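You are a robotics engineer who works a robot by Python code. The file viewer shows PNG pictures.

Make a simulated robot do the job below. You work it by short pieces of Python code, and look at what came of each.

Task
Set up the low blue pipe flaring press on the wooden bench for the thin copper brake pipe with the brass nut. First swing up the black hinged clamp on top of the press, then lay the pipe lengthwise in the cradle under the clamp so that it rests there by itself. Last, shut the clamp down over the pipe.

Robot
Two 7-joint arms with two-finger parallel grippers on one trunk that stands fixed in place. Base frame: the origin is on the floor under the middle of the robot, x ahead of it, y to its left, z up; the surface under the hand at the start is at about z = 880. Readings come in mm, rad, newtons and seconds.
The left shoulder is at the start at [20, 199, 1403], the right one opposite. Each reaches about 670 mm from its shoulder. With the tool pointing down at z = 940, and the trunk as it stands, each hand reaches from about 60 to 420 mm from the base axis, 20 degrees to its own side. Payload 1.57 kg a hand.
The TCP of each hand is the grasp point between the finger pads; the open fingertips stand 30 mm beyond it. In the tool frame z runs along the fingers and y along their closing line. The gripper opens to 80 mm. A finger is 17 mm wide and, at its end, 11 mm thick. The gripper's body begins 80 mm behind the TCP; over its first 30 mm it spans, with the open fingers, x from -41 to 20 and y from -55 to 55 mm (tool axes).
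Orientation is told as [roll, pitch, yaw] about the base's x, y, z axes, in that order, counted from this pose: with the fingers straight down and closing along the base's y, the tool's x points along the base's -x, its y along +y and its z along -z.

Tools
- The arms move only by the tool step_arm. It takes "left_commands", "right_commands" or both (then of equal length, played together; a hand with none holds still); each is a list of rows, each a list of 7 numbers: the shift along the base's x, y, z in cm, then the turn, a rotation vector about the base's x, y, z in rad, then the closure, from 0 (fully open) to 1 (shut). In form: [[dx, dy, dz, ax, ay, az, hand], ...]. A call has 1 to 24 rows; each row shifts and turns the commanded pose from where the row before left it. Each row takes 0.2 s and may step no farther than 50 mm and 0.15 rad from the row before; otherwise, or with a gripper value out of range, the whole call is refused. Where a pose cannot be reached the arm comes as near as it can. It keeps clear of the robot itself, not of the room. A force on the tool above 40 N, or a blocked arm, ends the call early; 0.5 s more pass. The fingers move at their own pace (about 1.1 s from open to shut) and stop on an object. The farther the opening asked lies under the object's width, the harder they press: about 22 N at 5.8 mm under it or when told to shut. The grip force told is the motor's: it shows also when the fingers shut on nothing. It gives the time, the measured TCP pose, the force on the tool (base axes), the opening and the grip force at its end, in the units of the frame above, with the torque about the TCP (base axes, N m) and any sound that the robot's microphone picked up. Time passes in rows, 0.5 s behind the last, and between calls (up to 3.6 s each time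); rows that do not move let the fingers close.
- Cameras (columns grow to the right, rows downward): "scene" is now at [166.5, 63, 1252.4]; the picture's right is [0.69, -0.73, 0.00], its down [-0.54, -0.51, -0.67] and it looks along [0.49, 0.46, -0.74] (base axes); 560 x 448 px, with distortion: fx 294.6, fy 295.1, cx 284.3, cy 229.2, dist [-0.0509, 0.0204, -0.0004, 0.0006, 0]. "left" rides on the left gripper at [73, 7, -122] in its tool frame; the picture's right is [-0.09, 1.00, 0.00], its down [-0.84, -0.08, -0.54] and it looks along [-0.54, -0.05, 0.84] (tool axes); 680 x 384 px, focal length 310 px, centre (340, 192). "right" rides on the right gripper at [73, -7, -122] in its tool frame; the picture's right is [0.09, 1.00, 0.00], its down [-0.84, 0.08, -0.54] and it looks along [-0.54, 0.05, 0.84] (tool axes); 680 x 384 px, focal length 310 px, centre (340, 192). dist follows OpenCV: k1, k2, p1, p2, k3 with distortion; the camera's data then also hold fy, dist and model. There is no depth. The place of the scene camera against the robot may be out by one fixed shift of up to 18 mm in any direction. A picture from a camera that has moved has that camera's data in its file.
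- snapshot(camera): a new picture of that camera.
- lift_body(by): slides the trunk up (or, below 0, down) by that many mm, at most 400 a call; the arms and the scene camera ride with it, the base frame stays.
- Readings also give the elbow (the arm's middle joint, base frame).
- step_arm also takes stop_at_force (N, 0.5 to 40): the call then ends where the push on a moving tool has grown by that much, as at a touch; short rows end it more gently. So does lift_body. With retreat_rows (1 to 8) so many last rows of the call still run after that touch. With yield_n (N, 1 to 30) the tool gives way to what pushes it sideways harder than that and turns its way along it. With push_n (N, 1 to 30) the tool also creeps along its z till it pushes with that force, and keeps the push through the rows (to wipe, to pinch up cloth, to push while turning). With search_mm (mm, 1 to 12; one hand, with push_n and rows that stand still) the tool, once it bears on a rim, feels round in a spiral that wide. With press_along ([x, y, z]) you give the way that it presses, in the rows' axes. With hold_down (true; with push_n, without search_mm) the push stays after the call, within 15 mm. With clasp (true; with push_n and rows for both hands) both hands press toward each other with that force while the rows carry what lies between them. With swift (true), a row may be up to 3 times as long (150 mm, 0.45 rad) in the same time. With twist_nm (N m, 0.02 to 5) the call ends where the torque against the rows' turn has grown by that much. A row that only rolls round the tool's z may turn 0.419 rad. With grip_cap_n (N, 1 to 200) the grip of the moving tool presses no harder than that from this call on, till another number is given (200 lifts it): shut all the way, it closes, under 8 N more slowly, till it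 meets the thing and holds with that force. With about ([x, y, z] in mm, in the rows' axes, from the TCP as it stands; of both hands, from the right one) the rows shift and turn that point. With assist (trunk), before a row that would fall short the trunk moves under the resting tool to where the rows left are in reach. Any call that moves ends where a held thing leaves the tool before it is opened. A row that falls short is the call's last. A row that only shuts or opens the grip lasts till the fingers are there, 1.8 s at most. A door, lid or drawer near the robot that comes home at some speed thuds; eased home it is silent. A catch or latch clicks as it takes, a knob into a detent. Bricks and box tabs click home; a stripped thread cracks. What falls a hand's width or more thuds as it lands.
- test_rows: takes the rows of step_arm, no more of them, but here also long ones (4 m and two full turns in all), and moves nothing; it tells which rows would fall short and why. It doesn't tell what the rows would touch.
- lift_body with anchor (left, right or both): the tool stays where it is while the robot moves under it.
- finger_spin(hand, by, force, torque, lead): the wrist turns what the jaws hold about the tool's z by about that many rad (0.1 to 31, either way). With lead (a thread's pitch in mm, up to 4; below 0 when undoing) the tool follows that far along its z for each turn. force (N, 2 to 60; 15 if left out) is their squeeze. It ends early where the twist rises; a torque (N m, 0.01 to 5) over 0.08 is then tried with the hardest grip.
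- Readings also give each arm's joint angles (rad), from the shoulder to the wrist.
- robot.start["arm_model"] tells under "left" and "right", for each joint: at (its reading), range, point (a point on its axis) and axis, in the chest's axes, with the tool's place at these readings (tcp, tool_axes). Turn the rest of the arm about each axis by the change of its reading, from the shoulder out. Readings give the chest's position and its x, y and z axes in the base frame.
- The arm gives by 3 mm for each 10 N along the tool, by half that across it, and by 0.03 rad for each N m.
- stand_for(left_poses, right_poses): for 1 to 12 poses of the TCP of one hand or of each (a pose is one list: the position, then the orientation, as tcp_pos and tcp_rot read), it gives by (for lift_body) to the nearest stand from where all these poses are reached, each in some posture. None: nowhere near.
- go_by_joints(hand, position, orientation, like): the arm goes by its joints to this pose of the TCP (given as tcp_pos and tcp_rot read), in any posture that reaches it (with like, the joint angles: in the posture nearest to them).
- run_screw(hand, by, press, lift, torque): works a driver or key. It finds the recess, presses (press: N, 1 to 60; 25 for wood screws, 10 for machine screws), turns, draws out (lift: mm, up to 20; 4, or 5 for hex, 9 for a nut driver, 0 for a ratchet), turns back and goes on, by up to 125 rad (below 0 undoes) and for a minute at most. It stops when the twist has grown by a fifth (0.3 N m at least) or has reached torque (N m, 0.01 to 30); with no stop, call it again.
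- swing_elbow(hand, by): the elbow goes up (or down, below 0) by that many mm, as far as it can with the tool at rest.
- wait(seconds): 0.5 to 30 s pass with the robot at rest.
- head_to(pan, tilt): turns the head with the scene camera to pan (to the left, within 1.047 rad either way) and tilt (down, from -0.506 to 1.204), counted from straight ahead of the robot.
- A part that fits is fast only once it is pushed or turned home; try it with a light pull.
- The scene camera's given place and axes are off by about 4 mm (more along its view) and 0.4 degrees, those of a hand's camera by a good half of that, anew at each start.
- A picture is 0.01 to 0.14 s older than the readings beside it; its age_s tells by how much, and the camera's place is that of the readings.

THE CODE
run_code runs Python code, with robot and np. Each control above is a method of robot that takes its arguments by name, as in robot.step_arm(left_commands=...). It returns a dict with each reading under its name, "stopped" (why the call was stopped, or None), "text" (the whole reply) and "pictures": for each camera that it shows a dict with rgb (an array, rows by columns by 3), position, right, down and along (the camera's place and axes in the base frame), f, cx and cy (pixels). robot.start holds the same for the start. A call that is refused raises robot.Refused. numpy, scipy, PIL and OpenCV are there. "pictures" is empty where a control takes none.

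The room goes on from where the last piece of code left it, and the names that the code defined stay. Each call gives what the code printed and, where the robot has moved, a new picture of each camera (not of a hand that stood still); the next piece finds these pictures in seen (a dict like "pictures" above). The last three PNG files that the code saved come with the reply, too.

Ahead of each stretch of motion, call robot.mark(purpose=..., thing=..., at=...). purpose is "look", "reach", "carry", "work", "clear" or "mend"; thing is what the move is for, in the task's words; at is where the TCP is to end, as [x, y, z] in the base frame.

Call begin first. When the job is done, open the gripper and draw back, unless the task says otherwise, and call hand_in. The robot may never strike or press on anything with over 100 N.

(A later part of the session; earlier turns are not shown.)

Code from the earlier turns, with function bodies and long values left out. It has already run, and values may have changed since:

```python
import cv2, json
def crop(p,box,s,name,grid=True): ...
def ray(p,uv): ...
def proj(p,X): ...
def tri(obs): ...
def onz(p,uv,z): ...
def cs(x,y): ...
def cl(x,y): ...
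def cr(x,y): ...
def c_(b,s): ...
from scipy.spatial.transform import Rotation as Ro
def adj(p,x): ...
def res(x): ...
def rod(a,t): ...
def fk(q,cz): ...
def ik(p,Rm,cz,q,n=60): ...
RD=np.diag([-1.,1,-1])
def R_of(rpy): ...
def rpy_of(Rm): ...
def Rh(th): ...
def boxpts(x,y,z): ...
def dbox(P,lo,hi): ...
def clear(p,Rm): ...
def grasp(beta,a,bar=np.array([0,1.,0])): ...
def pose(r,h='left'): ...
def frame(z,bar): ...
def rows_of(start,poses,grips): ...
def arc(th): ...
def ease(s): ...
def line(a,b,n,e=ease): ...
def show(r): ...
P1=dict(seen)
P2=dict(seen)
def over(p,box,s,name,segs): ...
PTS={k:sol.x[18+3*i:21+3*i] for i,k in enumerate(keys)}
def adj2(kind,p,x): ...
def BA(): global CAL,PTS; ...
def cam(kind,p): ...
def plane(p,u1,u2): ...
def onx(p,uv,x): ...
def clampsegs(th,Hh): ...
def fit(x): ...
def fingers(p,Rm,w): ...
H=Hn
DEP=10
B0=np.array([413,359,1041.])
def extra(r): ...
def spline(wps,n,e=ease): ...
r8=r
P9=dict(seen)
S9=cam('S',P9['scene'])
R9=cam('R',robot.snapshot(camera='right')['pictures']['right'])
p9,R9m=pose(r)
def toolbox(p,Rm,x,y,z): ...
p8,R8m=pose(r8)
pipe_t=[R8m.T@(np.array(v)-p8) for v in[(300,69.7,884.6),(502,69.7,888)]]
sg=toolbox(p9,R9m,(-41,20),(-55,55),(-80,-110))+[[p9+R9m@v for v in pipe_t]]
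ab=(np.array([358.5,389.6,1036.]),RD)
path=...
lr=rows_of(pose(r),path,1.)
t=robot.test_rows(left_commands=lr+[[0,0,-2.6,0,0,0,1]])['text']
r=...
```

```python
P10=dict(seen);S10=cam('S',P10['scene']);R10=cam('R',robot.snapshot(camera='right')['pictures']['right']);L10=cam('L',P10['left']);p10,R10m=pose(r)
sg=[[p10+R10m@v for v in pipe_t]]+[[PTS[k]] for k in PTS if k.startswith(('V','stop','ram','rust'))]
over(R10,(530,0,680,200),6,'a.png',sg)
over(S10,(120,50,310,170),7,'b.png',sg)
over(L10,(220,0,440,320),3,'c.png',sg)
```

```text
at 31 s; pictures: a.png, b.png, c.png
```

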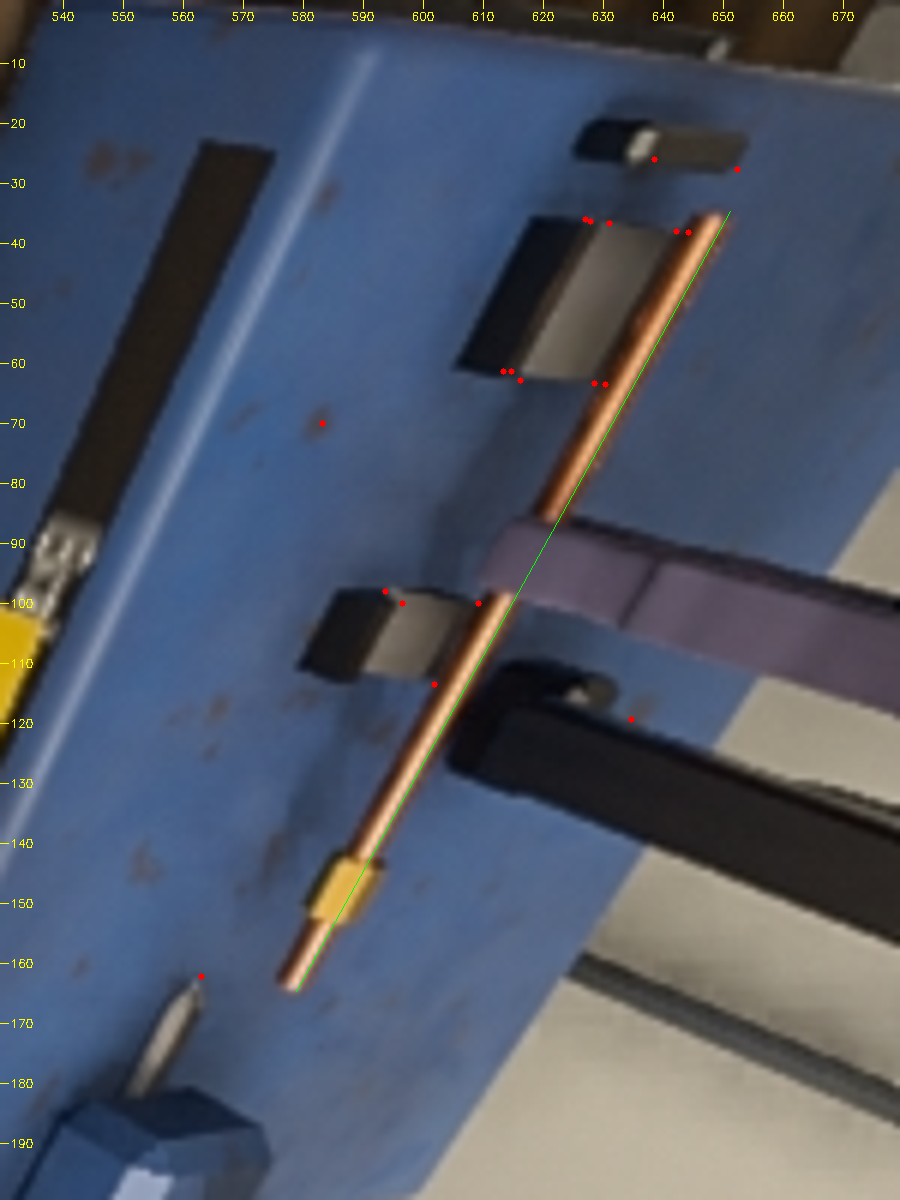

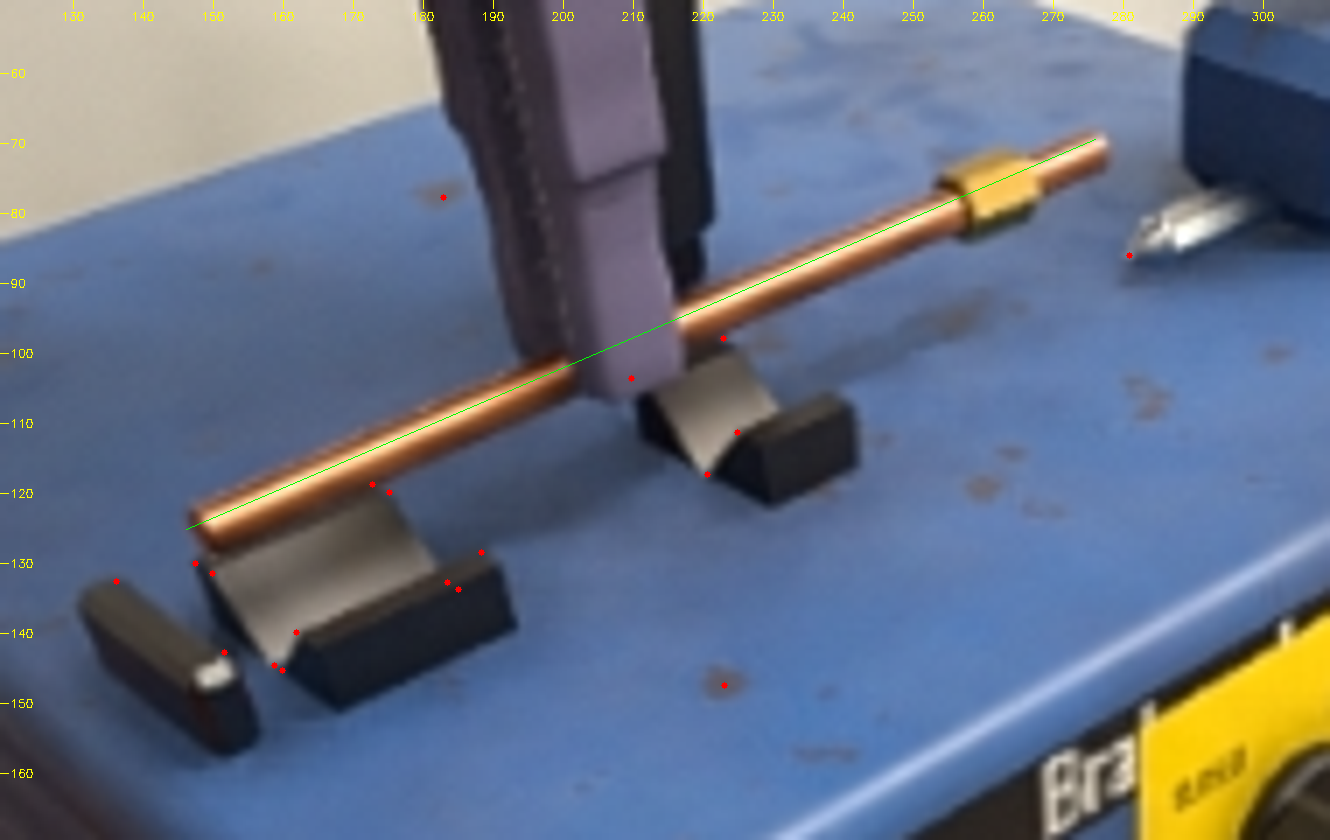

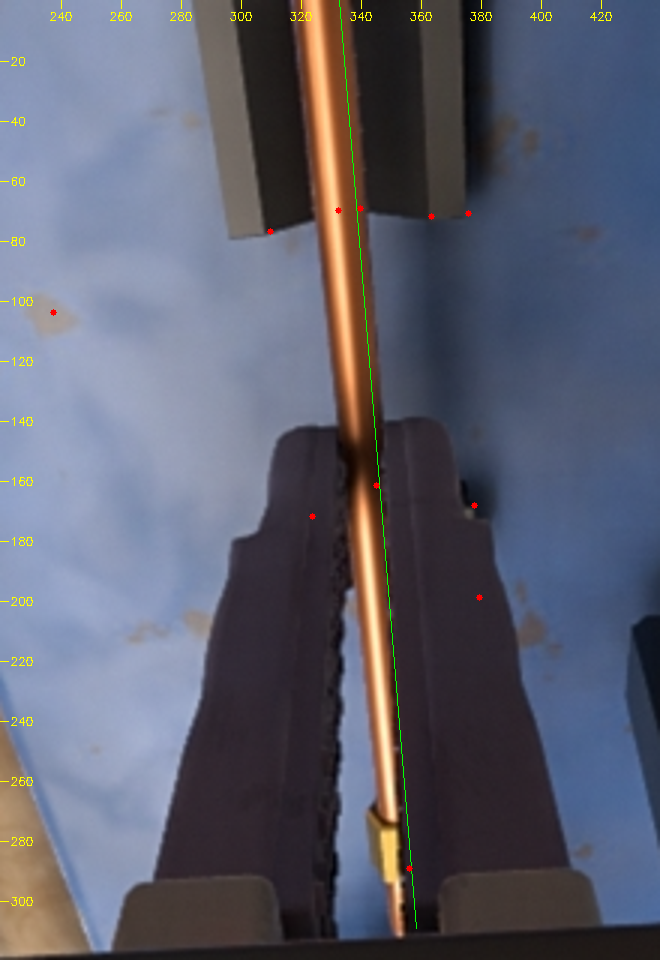

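```python
robot.mark(purpose='carry',thing='thin copper brake pipe',at=[357.3,390.5,1011.5])
dz=[.3,.45,.45,.4,.3,.2,.15,.1,.1,.1]
r=robot.step_arm(left_commands=[[0,-.07*d/sum(dz),-d,0,0,0,1] for d in dz],stop_at_force=3.5);show(r);extra(r)
```

```text
{'stopped': "stopped in row 10 (left hand): the force on the tool changed by as much as was asked; the commanded pose now lies on the row's line, as far along as the tool got", 'time': 33.5, 'left_tcp_pos': [357.5, 390.3, 1012.1], 'left_tcp_rot': [0.002, 0.001, 0.0], 'left_wrist_force': [-0.8, -0.2, 0.9], 'left_ft_torque': [0.01, 0.04, -0.01], 'left_grip_width': 6.6, 'left_gripper_force': 21.6, 'left_joint angles': [1.101, 1.084, -1.328, 1.255, 1.417, -1.339, 0.162], 'chest position': [0.7, 0.4, 1332.9]}
['time: 33.5', "left joints allow a turn about the tool's z of: [3.142, -2.793]", "stopped in row 10 (left hand): the force on the tool changed by as much as was asked; the commanded pose now lies on the row's line, as far along as the tool got"]
at 33 s; pictures: scene, left
```

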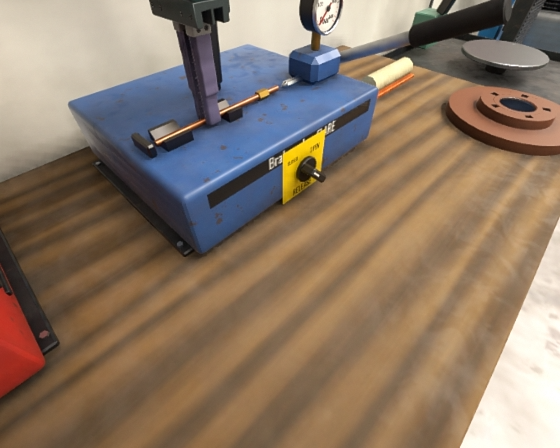

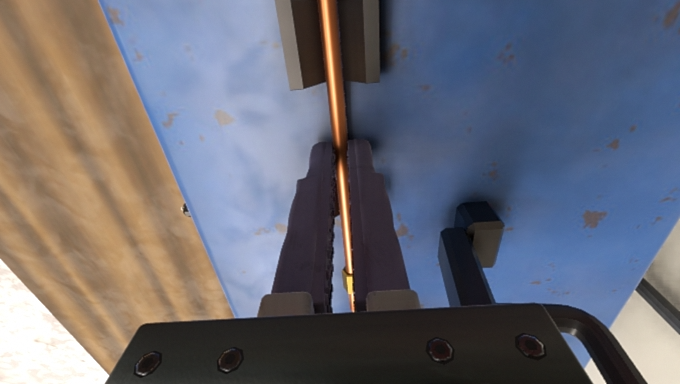

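```python
arc_open=arc
def arc(th):
    s=th/84
    z=np.array([.67-.02*s,.58-.42*np.sin(s*1.1)/np.sin(1.1),0]);z[2]=-np.sqrt(1-z@z)
    Rm=frame(z,Rh(th)@np.array([0,1.,0]))
    return H+Rh(th)@(B0-H)-DEP*Rm[:,2],Rm
DEP=12;B0=np.array([413,359,1040.5])
pg,Rg=arc(84);pre=(pg+[-44,-6,32],Rg)
pm,Rm=pose(r);rv=Ro.from_matrix(Rg@Rm.T).as_rotvec()
def mid(s):return Ro.from_rotvec(rv*s).as_matrix()@Rm
up=(pm+[-2,0,28],Rm)
path=spline([up,(np.array([348,402,1080.]),mid(.25)),(np.array([350,448,1122.]),mid(.75)),pre],12)
t=robot.test_rows(left_commands=rows_of(pose(r),[up]+path[3::4]+[arc(t) for t in np.linspace(84,-6,10)],.6))['text'];print(t)
q=np.array(r['left_joint angles'])
for th in (84,60,40,20,0):
    p,Rm_=arc(th);q,ep,er=ik(p,Rm_,1333,q,200);print(th,Rh(th).T@Rm_[:,2],q.round(2),fk(q,1333)[2][[3,5]].round().tolist(),{k:round(v) for k,v in clear(p,Rm_).items()})
if 'short' not in t:
    robot.mark(purpose='clear',thing='thin copper brake pipe',at=up[0].tolist())
    r=robot.step_arm(left_commands=[[0,0,0,0,0,0,.7]]+rows_of(pose(r),line(pose(r),up,4),.6));show(r)
    if r['stopped'] is None:
        robot.mark(purpose='reach',thing='black hinged clamp',at=pg.tolist())
        r=robot.step_arm(left_commands=rows_of(up,path,.6));show(r);extra(r);print(pre[0],rpy_of(Rg))
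```

```text
every row is in reach
84 [0.65  0.756 0.081] [ 1.    1.52 -1.28  1.59  1.18 -0.62  0.37] [[55.0, 436.0, 1319.0], [269.0, 448.0, 1259.0]] {'press': 132, 'v': 123, 'wall': 126, 'gauge': 144}
60 [ 0.656  0.741 -0.143] [ 1.01  1.5  -1.29  1.84  0.77 -0.8   0.3 ] [[59.0, 435.0, 1317.0], [267.0, 387.0, 1257.0]] {'press': 142, 'v': 132, 'wall': 164, 'gauge': 152}
40 [ 0.66   0.693 -0.29 ] [ 0.98  1.4  -1.33  1.98  0.47 -1.03  0.22] [[78.0, 430.0, 1302.0], [266.0, 331.0, 1238.0]] {'press': 125, 'v': 112, 'wall': 192, 'gauge': 144}
20 [ 0.665  0.632 -0.397] [ 0.94  1.23 -1.41  2.02  0.2  -1.29  0.12] [[107.0, 415.0, 1275.0], [265.0, 277.0, 1200.0]] {'press': 96, 'v': 90, 'wall': 233, 'gauge': 135}
0 [ 0.67   0.58  -0.463] [ 0.88  1.   -1.53  1.9  -0.06 -1.51  0.02] [[137.0, 386.0, 1238.0], [264.0, 230.0, 1143.0]] {'press': 48, 'v': 69, 'wall': 279, 'gauge': 149}
{'stopped': None, 'time': 35.4, 'left_tcp_pos': [354.8, 388.5, 1042.1], 'left_tcp_rot': [0.002, 0.001, 0.0], 'left_wrist_force': [-0.8, 1.0, 0.5], 'left_ft_torque': [-0.01, 0.02, -0.01], 'left_grip_width': 32.4, 'left_gripper_force': 0.0, 'left_joint angles': [1.147, 1.133, -1.302, 1.339, 1.424, -1.417, 0.192], 'chest position': [0.7, 0.4, 1333.0]}
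{'stopped': None, 'time': 38.3, 'left_tcp_pos': [361.0, 475.3, 1136.7], 'left_tcp_rot': [0.132, -0.721, 0.04], 'left_wrist_force': [0.3, 0.2, 0.0], 'left_ft_torque': [-0.01, 0.0, 0.01], 'left_grip_width': 32.4, 'left_gripper_force': 0.0, 'left_joint angles': [1.061, 1.742, -1.306, 1.841, 1.206, -0.654, 0.422], 'chest position': [0.7, 0.4, 1333.0]}
['time: 38.3', "left joints allow a turn about the tool's z of: [3.491, -2.618]"]
[ 361.2    475.731 1134.853] [ 0.139 -0.723  0.033]
at 38 s; pictures: scene, left
```

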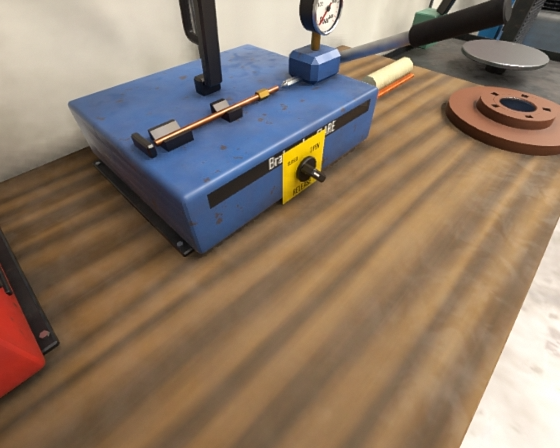

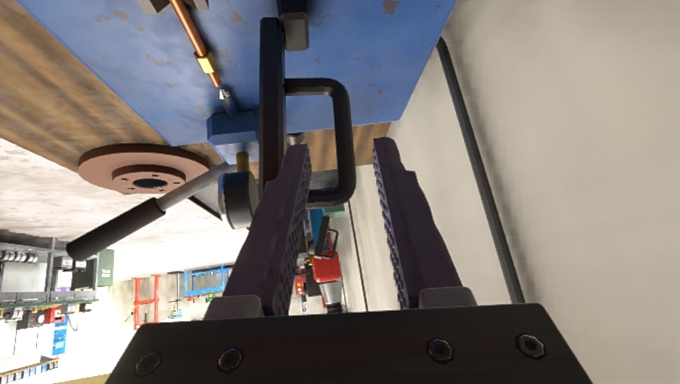

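```python
P11=dict(seen);L11=cam('L',P11['left']);R11=cam('R',robot.snapshot(camera='right')['pictures']['right'])
over(L11,(130,0,410,230),4,'a.png',clampsegs(84,H))
crop(P11['scene'],(120,50,310,170),7,'b.png')
crop(R11,(530,0,680,200),5,'c.png')
```

```text
at 38 s; pictures: a.png, b.png, c.png
```

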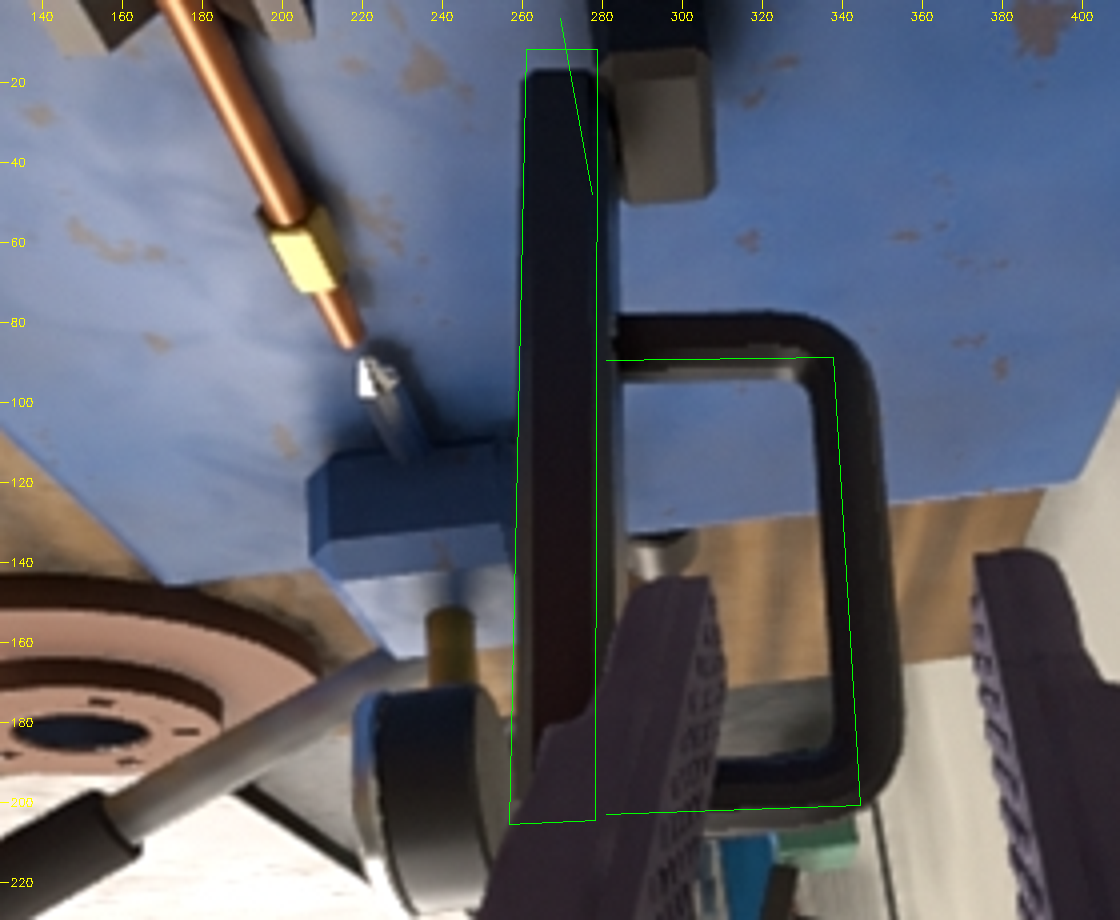

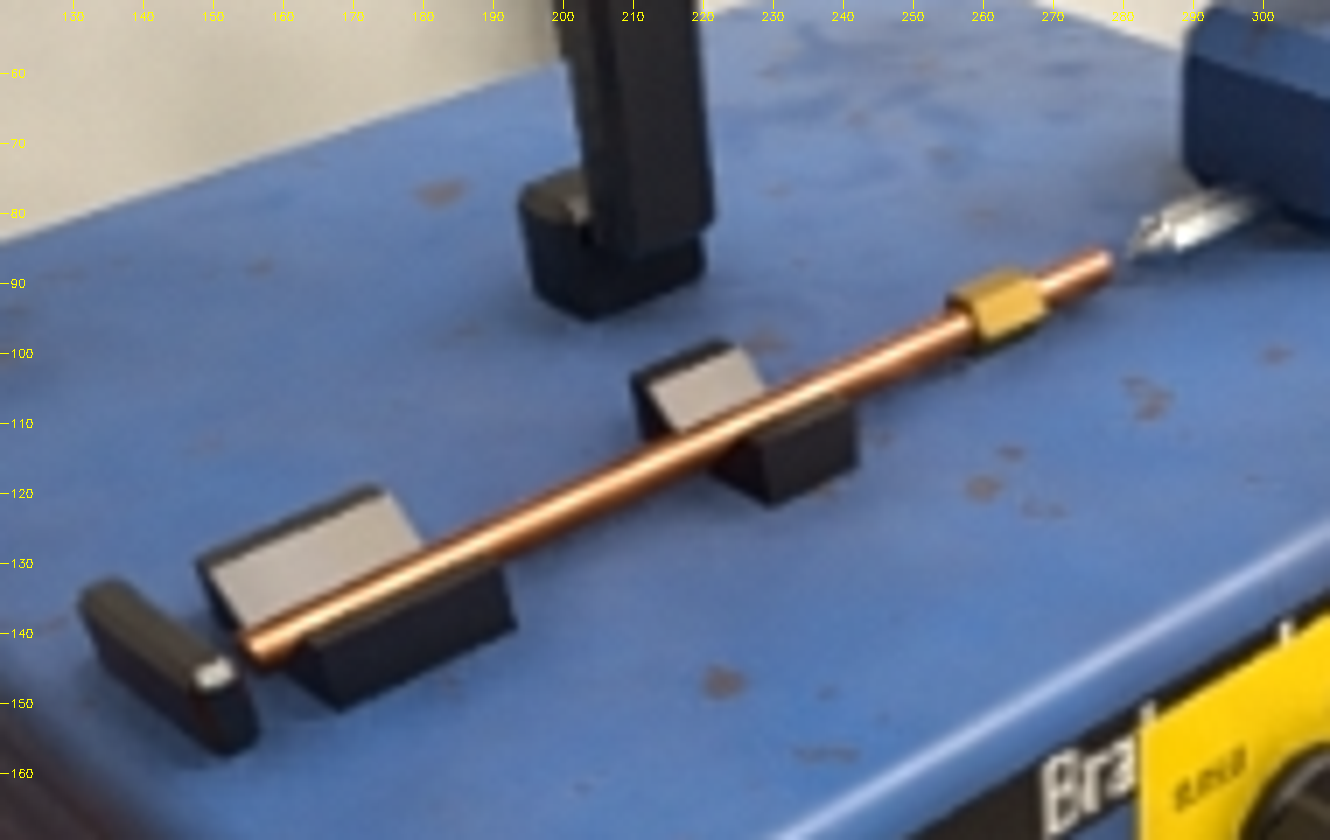

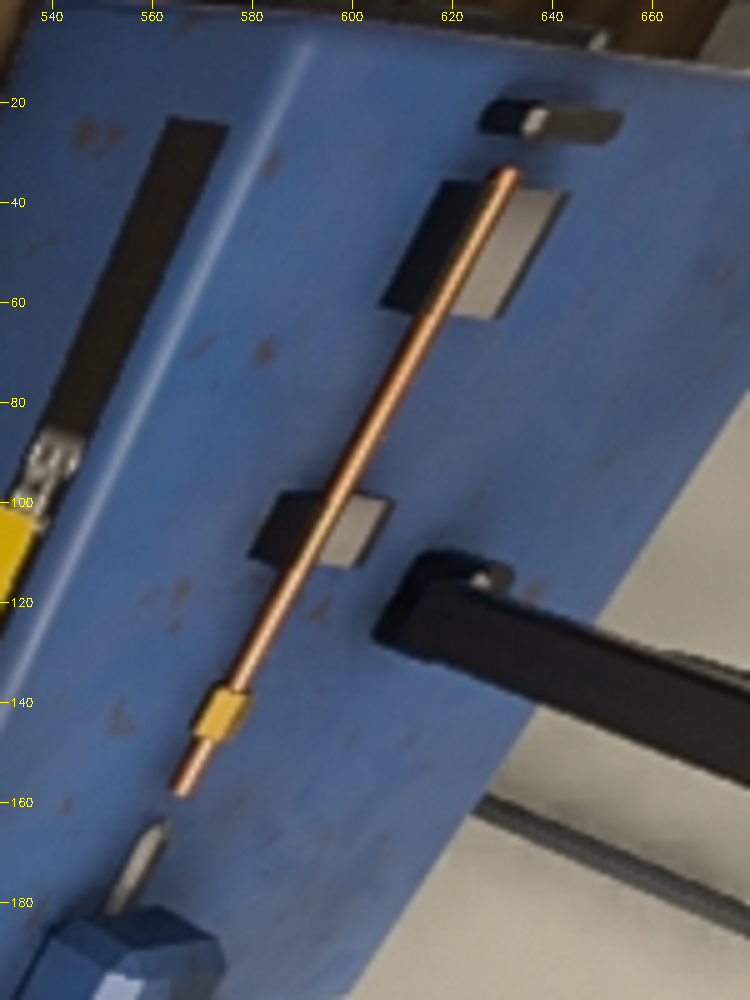

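```python
robot.mark(purpose='reach',thing='black hinged clamp',at=pg.tolist())
lr=rows_of(pose(r),line(pose(r),(pg,Rg),6),.65)+[[0,0,0,0,0,0,1.]]
r=robot.step_arm(left_commands=lr,grip_cap_n=14);show(r);print(pg)
if r['stopped'] is None and 7<r['left_grip_width']<15 and np.linalg.norm(r['left_wrist_force'])<8:
    robot.mark(purpose='work',thing='black hinged clamp',at=arc(0)[0].tolist())
    ths=[82,79,75,70,65,60,55,50,45,40,35,30,25,20,15,11,7,4,2]
    r=robot.step_arm(left_commands=rows_of(arc(84),[arc(t) for t in ths],1.));show(r);extra(r);cmd=arc(2);print(cmd[0],rpy_of(cmd[1]))
```

```text
{'stopped': None, 'time': 41.0, 'left_tcp_pos': [403.2, 482.7, 1102.7], 'left_tcp_rot': [0.145, -0.726, 0.031], 'left_wrist_force': [-0.5, 5.6, 0.8], 'left_ft_torque': [-0.08, 0.04, 0.09], 'left_grip_width': 11.8, 'left_gripper_force': 13.4, 'left_joint angles': [1.03, 1.525, -1.314, 1.597, 1.161, -0.609, 0.394], 'chest position': [0.7, 0.9, 1333.0]}
[ 405.2    481.731 1102.853]
{'stopped': None, 'time': 45.3, 'left_tcp_pos': [404.5, 349.2, 1048.9], 'left_tcp_rot': [1.042, 0.31, -1.058], 'left_wrist_force': [-0.6, -4.3, -2.6], 'left_ft_torque': [0.19, -0.01, -0.13], 'left_grip_width': 11.8, 'left_gripper_force': 13.0, 'left_joint angles': [0.955, 1.025, -1.611, 1.923, -0.016, -1.492, 0.058], 'chest position': [0.6, -0.1, 1332.3]}
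['time: 45.3', "left joints allow a turn about the tool's z of: [3.491, -4.538]"]
[ 404.966  353.727 1049.434] [ 1.044  0.306 -1.041]
at 45 s; pictures: scene, left
```

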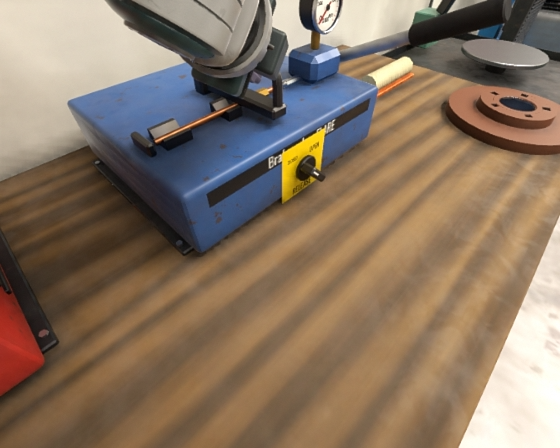

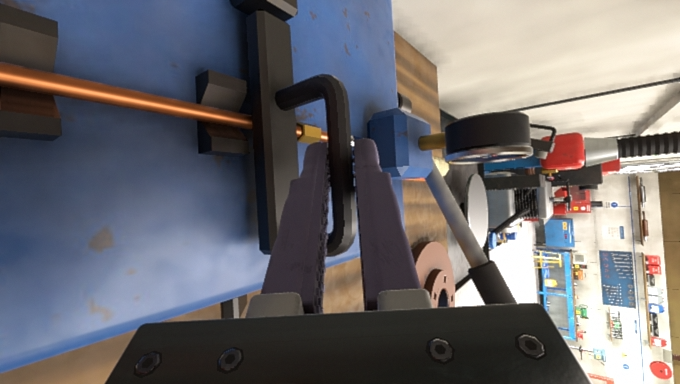

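```python
r=robot.step_arm(left_commands=[[0,-.08,-.13,0,0,0,1]]*5+[[0,-.02,-.12,0,0,0,1]]*5,stop_at_force=10);show(r);extra(r)
sn=robot.snapshot(camera='scene')['pictures']['scene']
crop(sn,(200,60,310,135),9,'a.png');crop(P1['scene'],(200,60,310,135),9,'b.png')
```

```text
{'stopped': "stopped in row 7 (left hand): the force on the tool changed by as much as was asked; the commanded pose now lies on the row's line, as far along as the tool got", 'time': 47.3, 'left_tcp_pos': [405.3, 349.8, 1046.4], 'left_tcp_rot': [1.051, 0.314, -1.053], 'left_wrist_force': [-0.5, -0.7, -1.2], 'left_ft_torque': [0.21, -0.07, -0.04], 'left_grip_width': 11.7, 'left_gripper_force': 12.7, 'left_joint angles': [0.948, 1.014, -1.609, 1.916, -0.028, -1.504, 0.061], 'chest position': [0.6, 0.3, 1332.3]}
['time: 47.3', "left joints allow a turn about the tool's z of: [3.491, -4.538]", 'heard: click', "stopped in row 7 (left hand): the force on the tool changed by as much as was asked; the commanded pose now lies on the row's line, as far along as the tool got"]
at 47 s; pictures: scene, a.png, b.png
```

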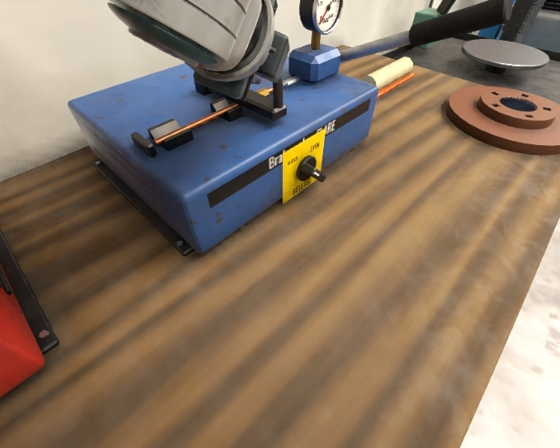

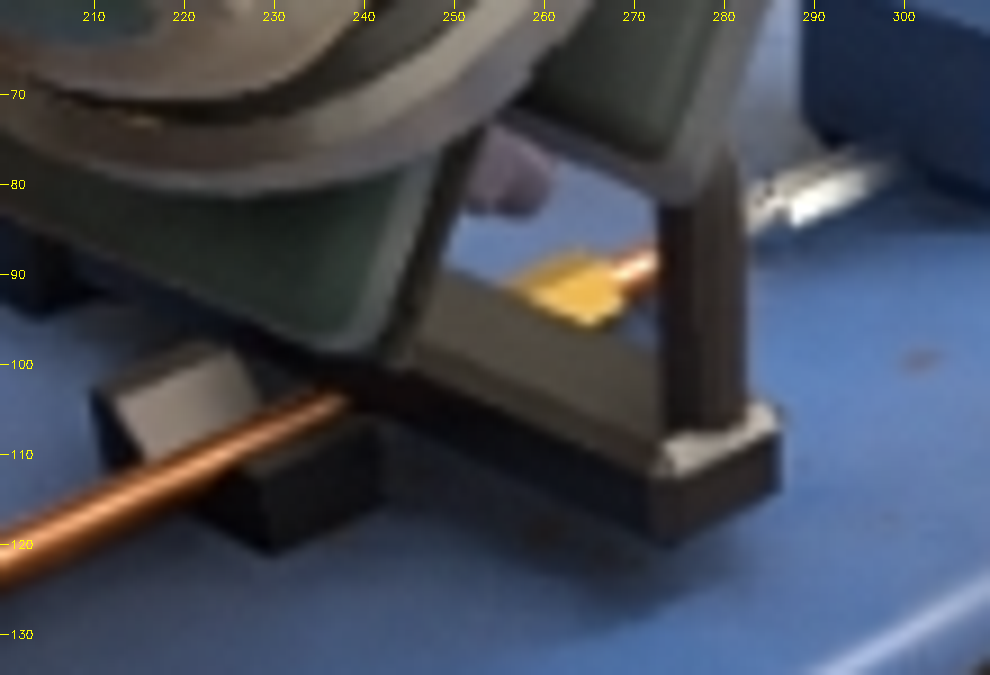

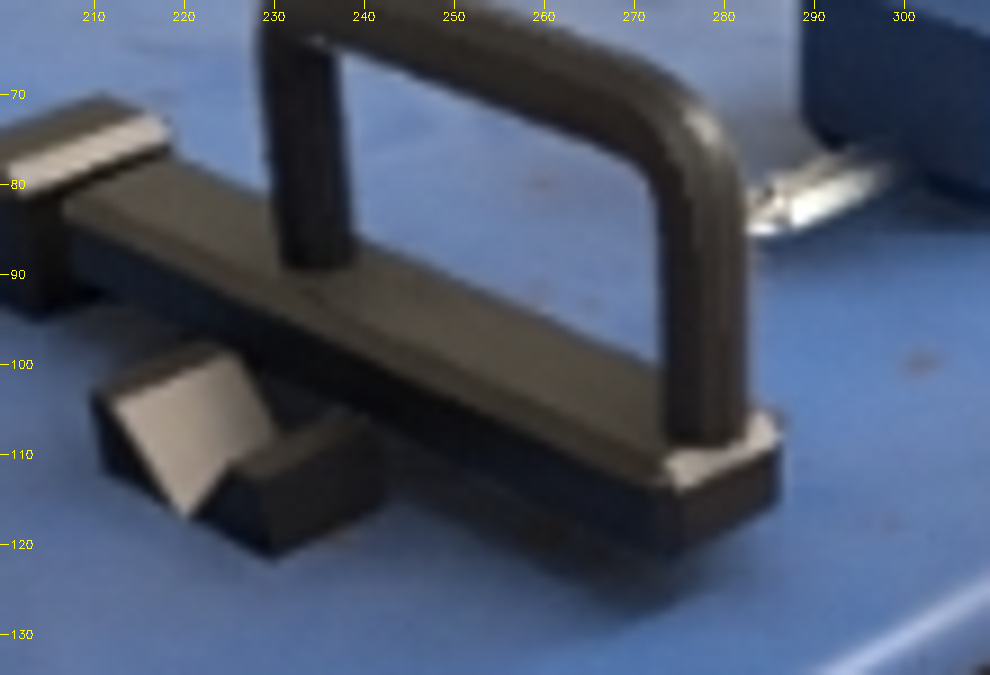

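```python
pm,Rm=pose(r);z=Rm[:,2]
end=(pm-70*z+[0,0,70],Rm)
robot.mark(purpose='clear',thing='black hinged clamp',at=end[0].tolist())
path=spline([(pm,Rm),(pm-25*z,Rm),(pm-50*z+[0,0,5],Rm),end],10)
r=robot.step_arm(left_commands=[[0,0,0,0,0,0,.65]]+rows_of((pm,Rm),path,[.65]*5+[0.]*5));show(r);extra(r)
sn=robot.snapshot(camera='scene')['pictures']['scene']
crop(sn,(120,40,340,210),6,'a.png');crop(P1['scene'],(120,40,340,210),6,'b.png')
crop(robot.snapshot(camera='right')['pictures']['right'],(470,0,680,230),5,'c.png')
```

```text
{'stopped': None, 'time': 50.2, 'left_tcp_pos': [358.2, 310.7, 1150.1], 'left_tcp_rot': [1.039, 0.308, -1.052], 'left_wrist_force': [-1.1, -0.3, -0.3], 'left_ft_torque': [0.02, 0.01, 0.01], 'left_grip_width': 80.0, 'left_gripper_force': 0.0, 'left_joint angles': [1.072, 1.096, -1.454, 2.416, 0.169, -1.929, -0.084], 'chest position': [0.7, 0.5, 1332.4]}
['time: 50.2', "left joints allow a turn about the tool's z of: [3.316, -4.538]"]
at 50 s; pictures: scene, left, a.png, b.png, c.png
```

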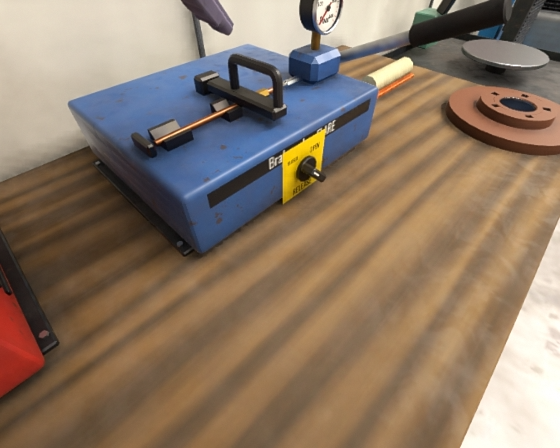

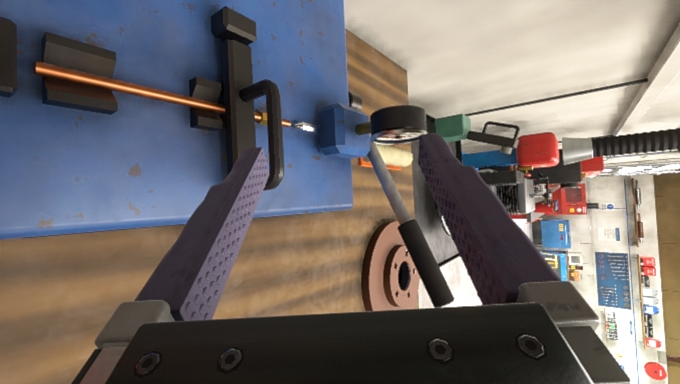

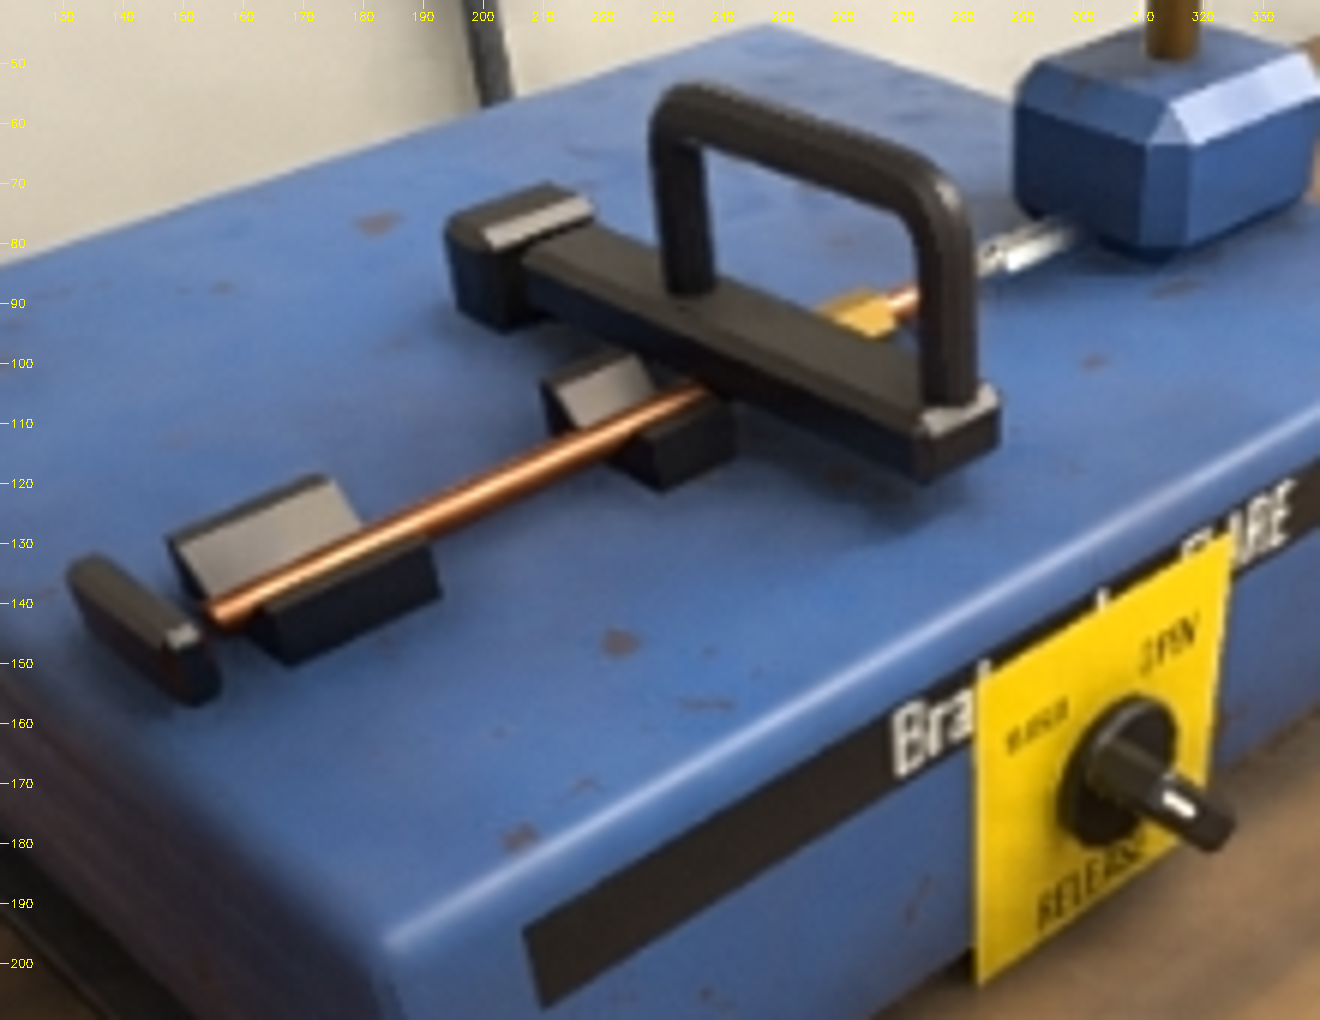

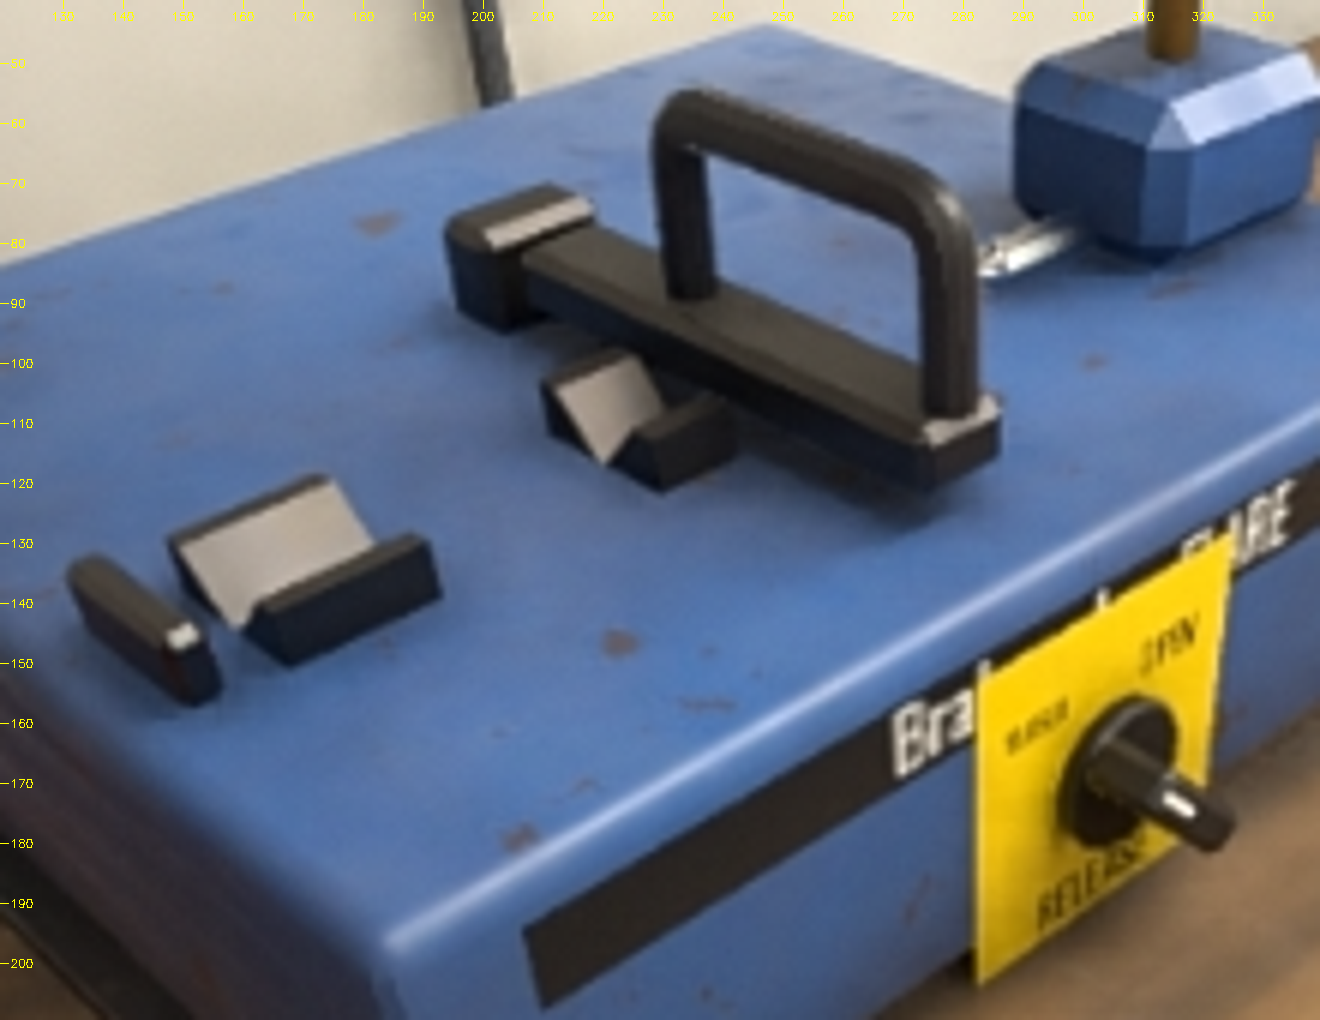

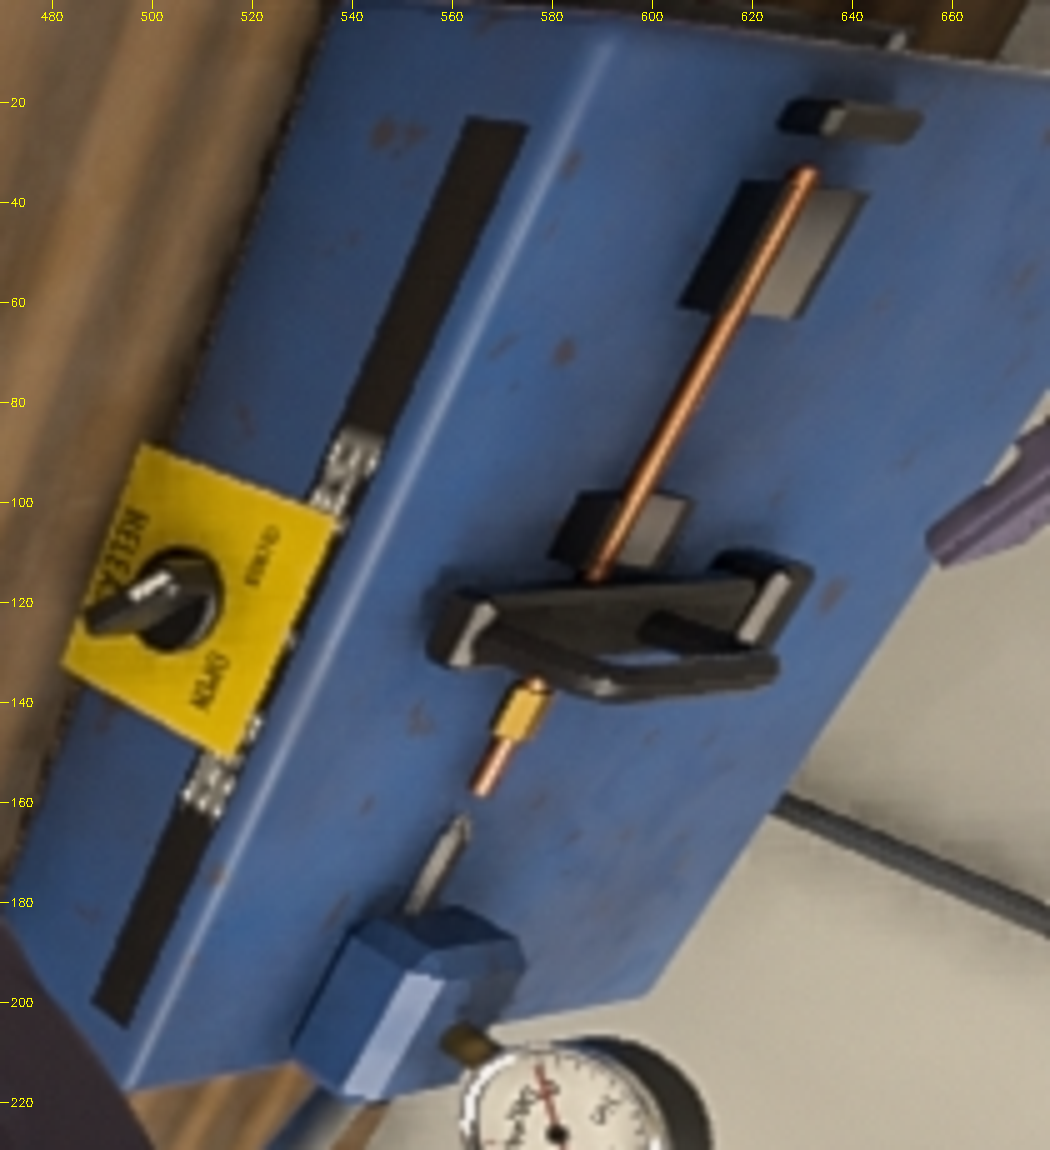

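```python
r=robot.wait(seconds=2);extra(r)
sn2=robot.snapshot(camera='scene')['pictures']['scene']
def sh(a,b,box):
    g=lambda p:cv2.resize(cv2.cvtColor(np.asarray(p['rgb']).astype(np.uint8),cv2.COLOR_RGB2GRAY),None,fx=8,fy=8,interpolation=cv2.INTER_CUBIC)
    A,B=g(a),g(b);x0,y0,x1,y1=[8*v for v in box]
    m=cv2.matchTemplate(B[y0-40:y1+40,x0-40:x1+40],A[y0:y1,x0:x1],cv2.TM_CCOEFF_NORMED)
    return (np.array(cv2.minMaxLoc(m)[3])-40)/8
for s in(sn,sn2):print('clamp end',sh(P1['scene'],s,(266,101,292,124)),'press',sh(P1['scene'],s,(290,48,335,70)))
```

```text
['time: 52.2']
clamp end [-0.125 -1.75 ] press [ 0.    -0.125]
clamp end [-0.125 -1.75 ] press [ 0.    -0.125]
at 52 s; pictures: scene
```

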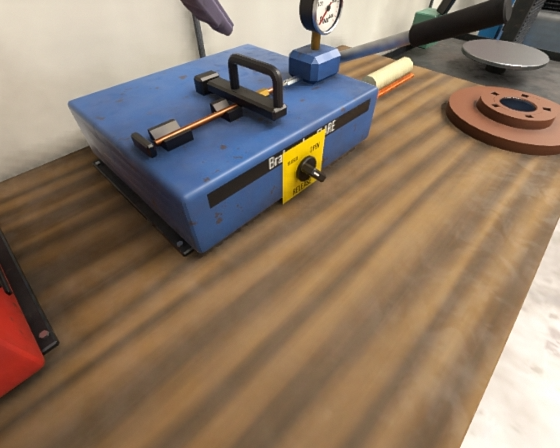

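Request:
hand_in()

```text
Handed in.
```

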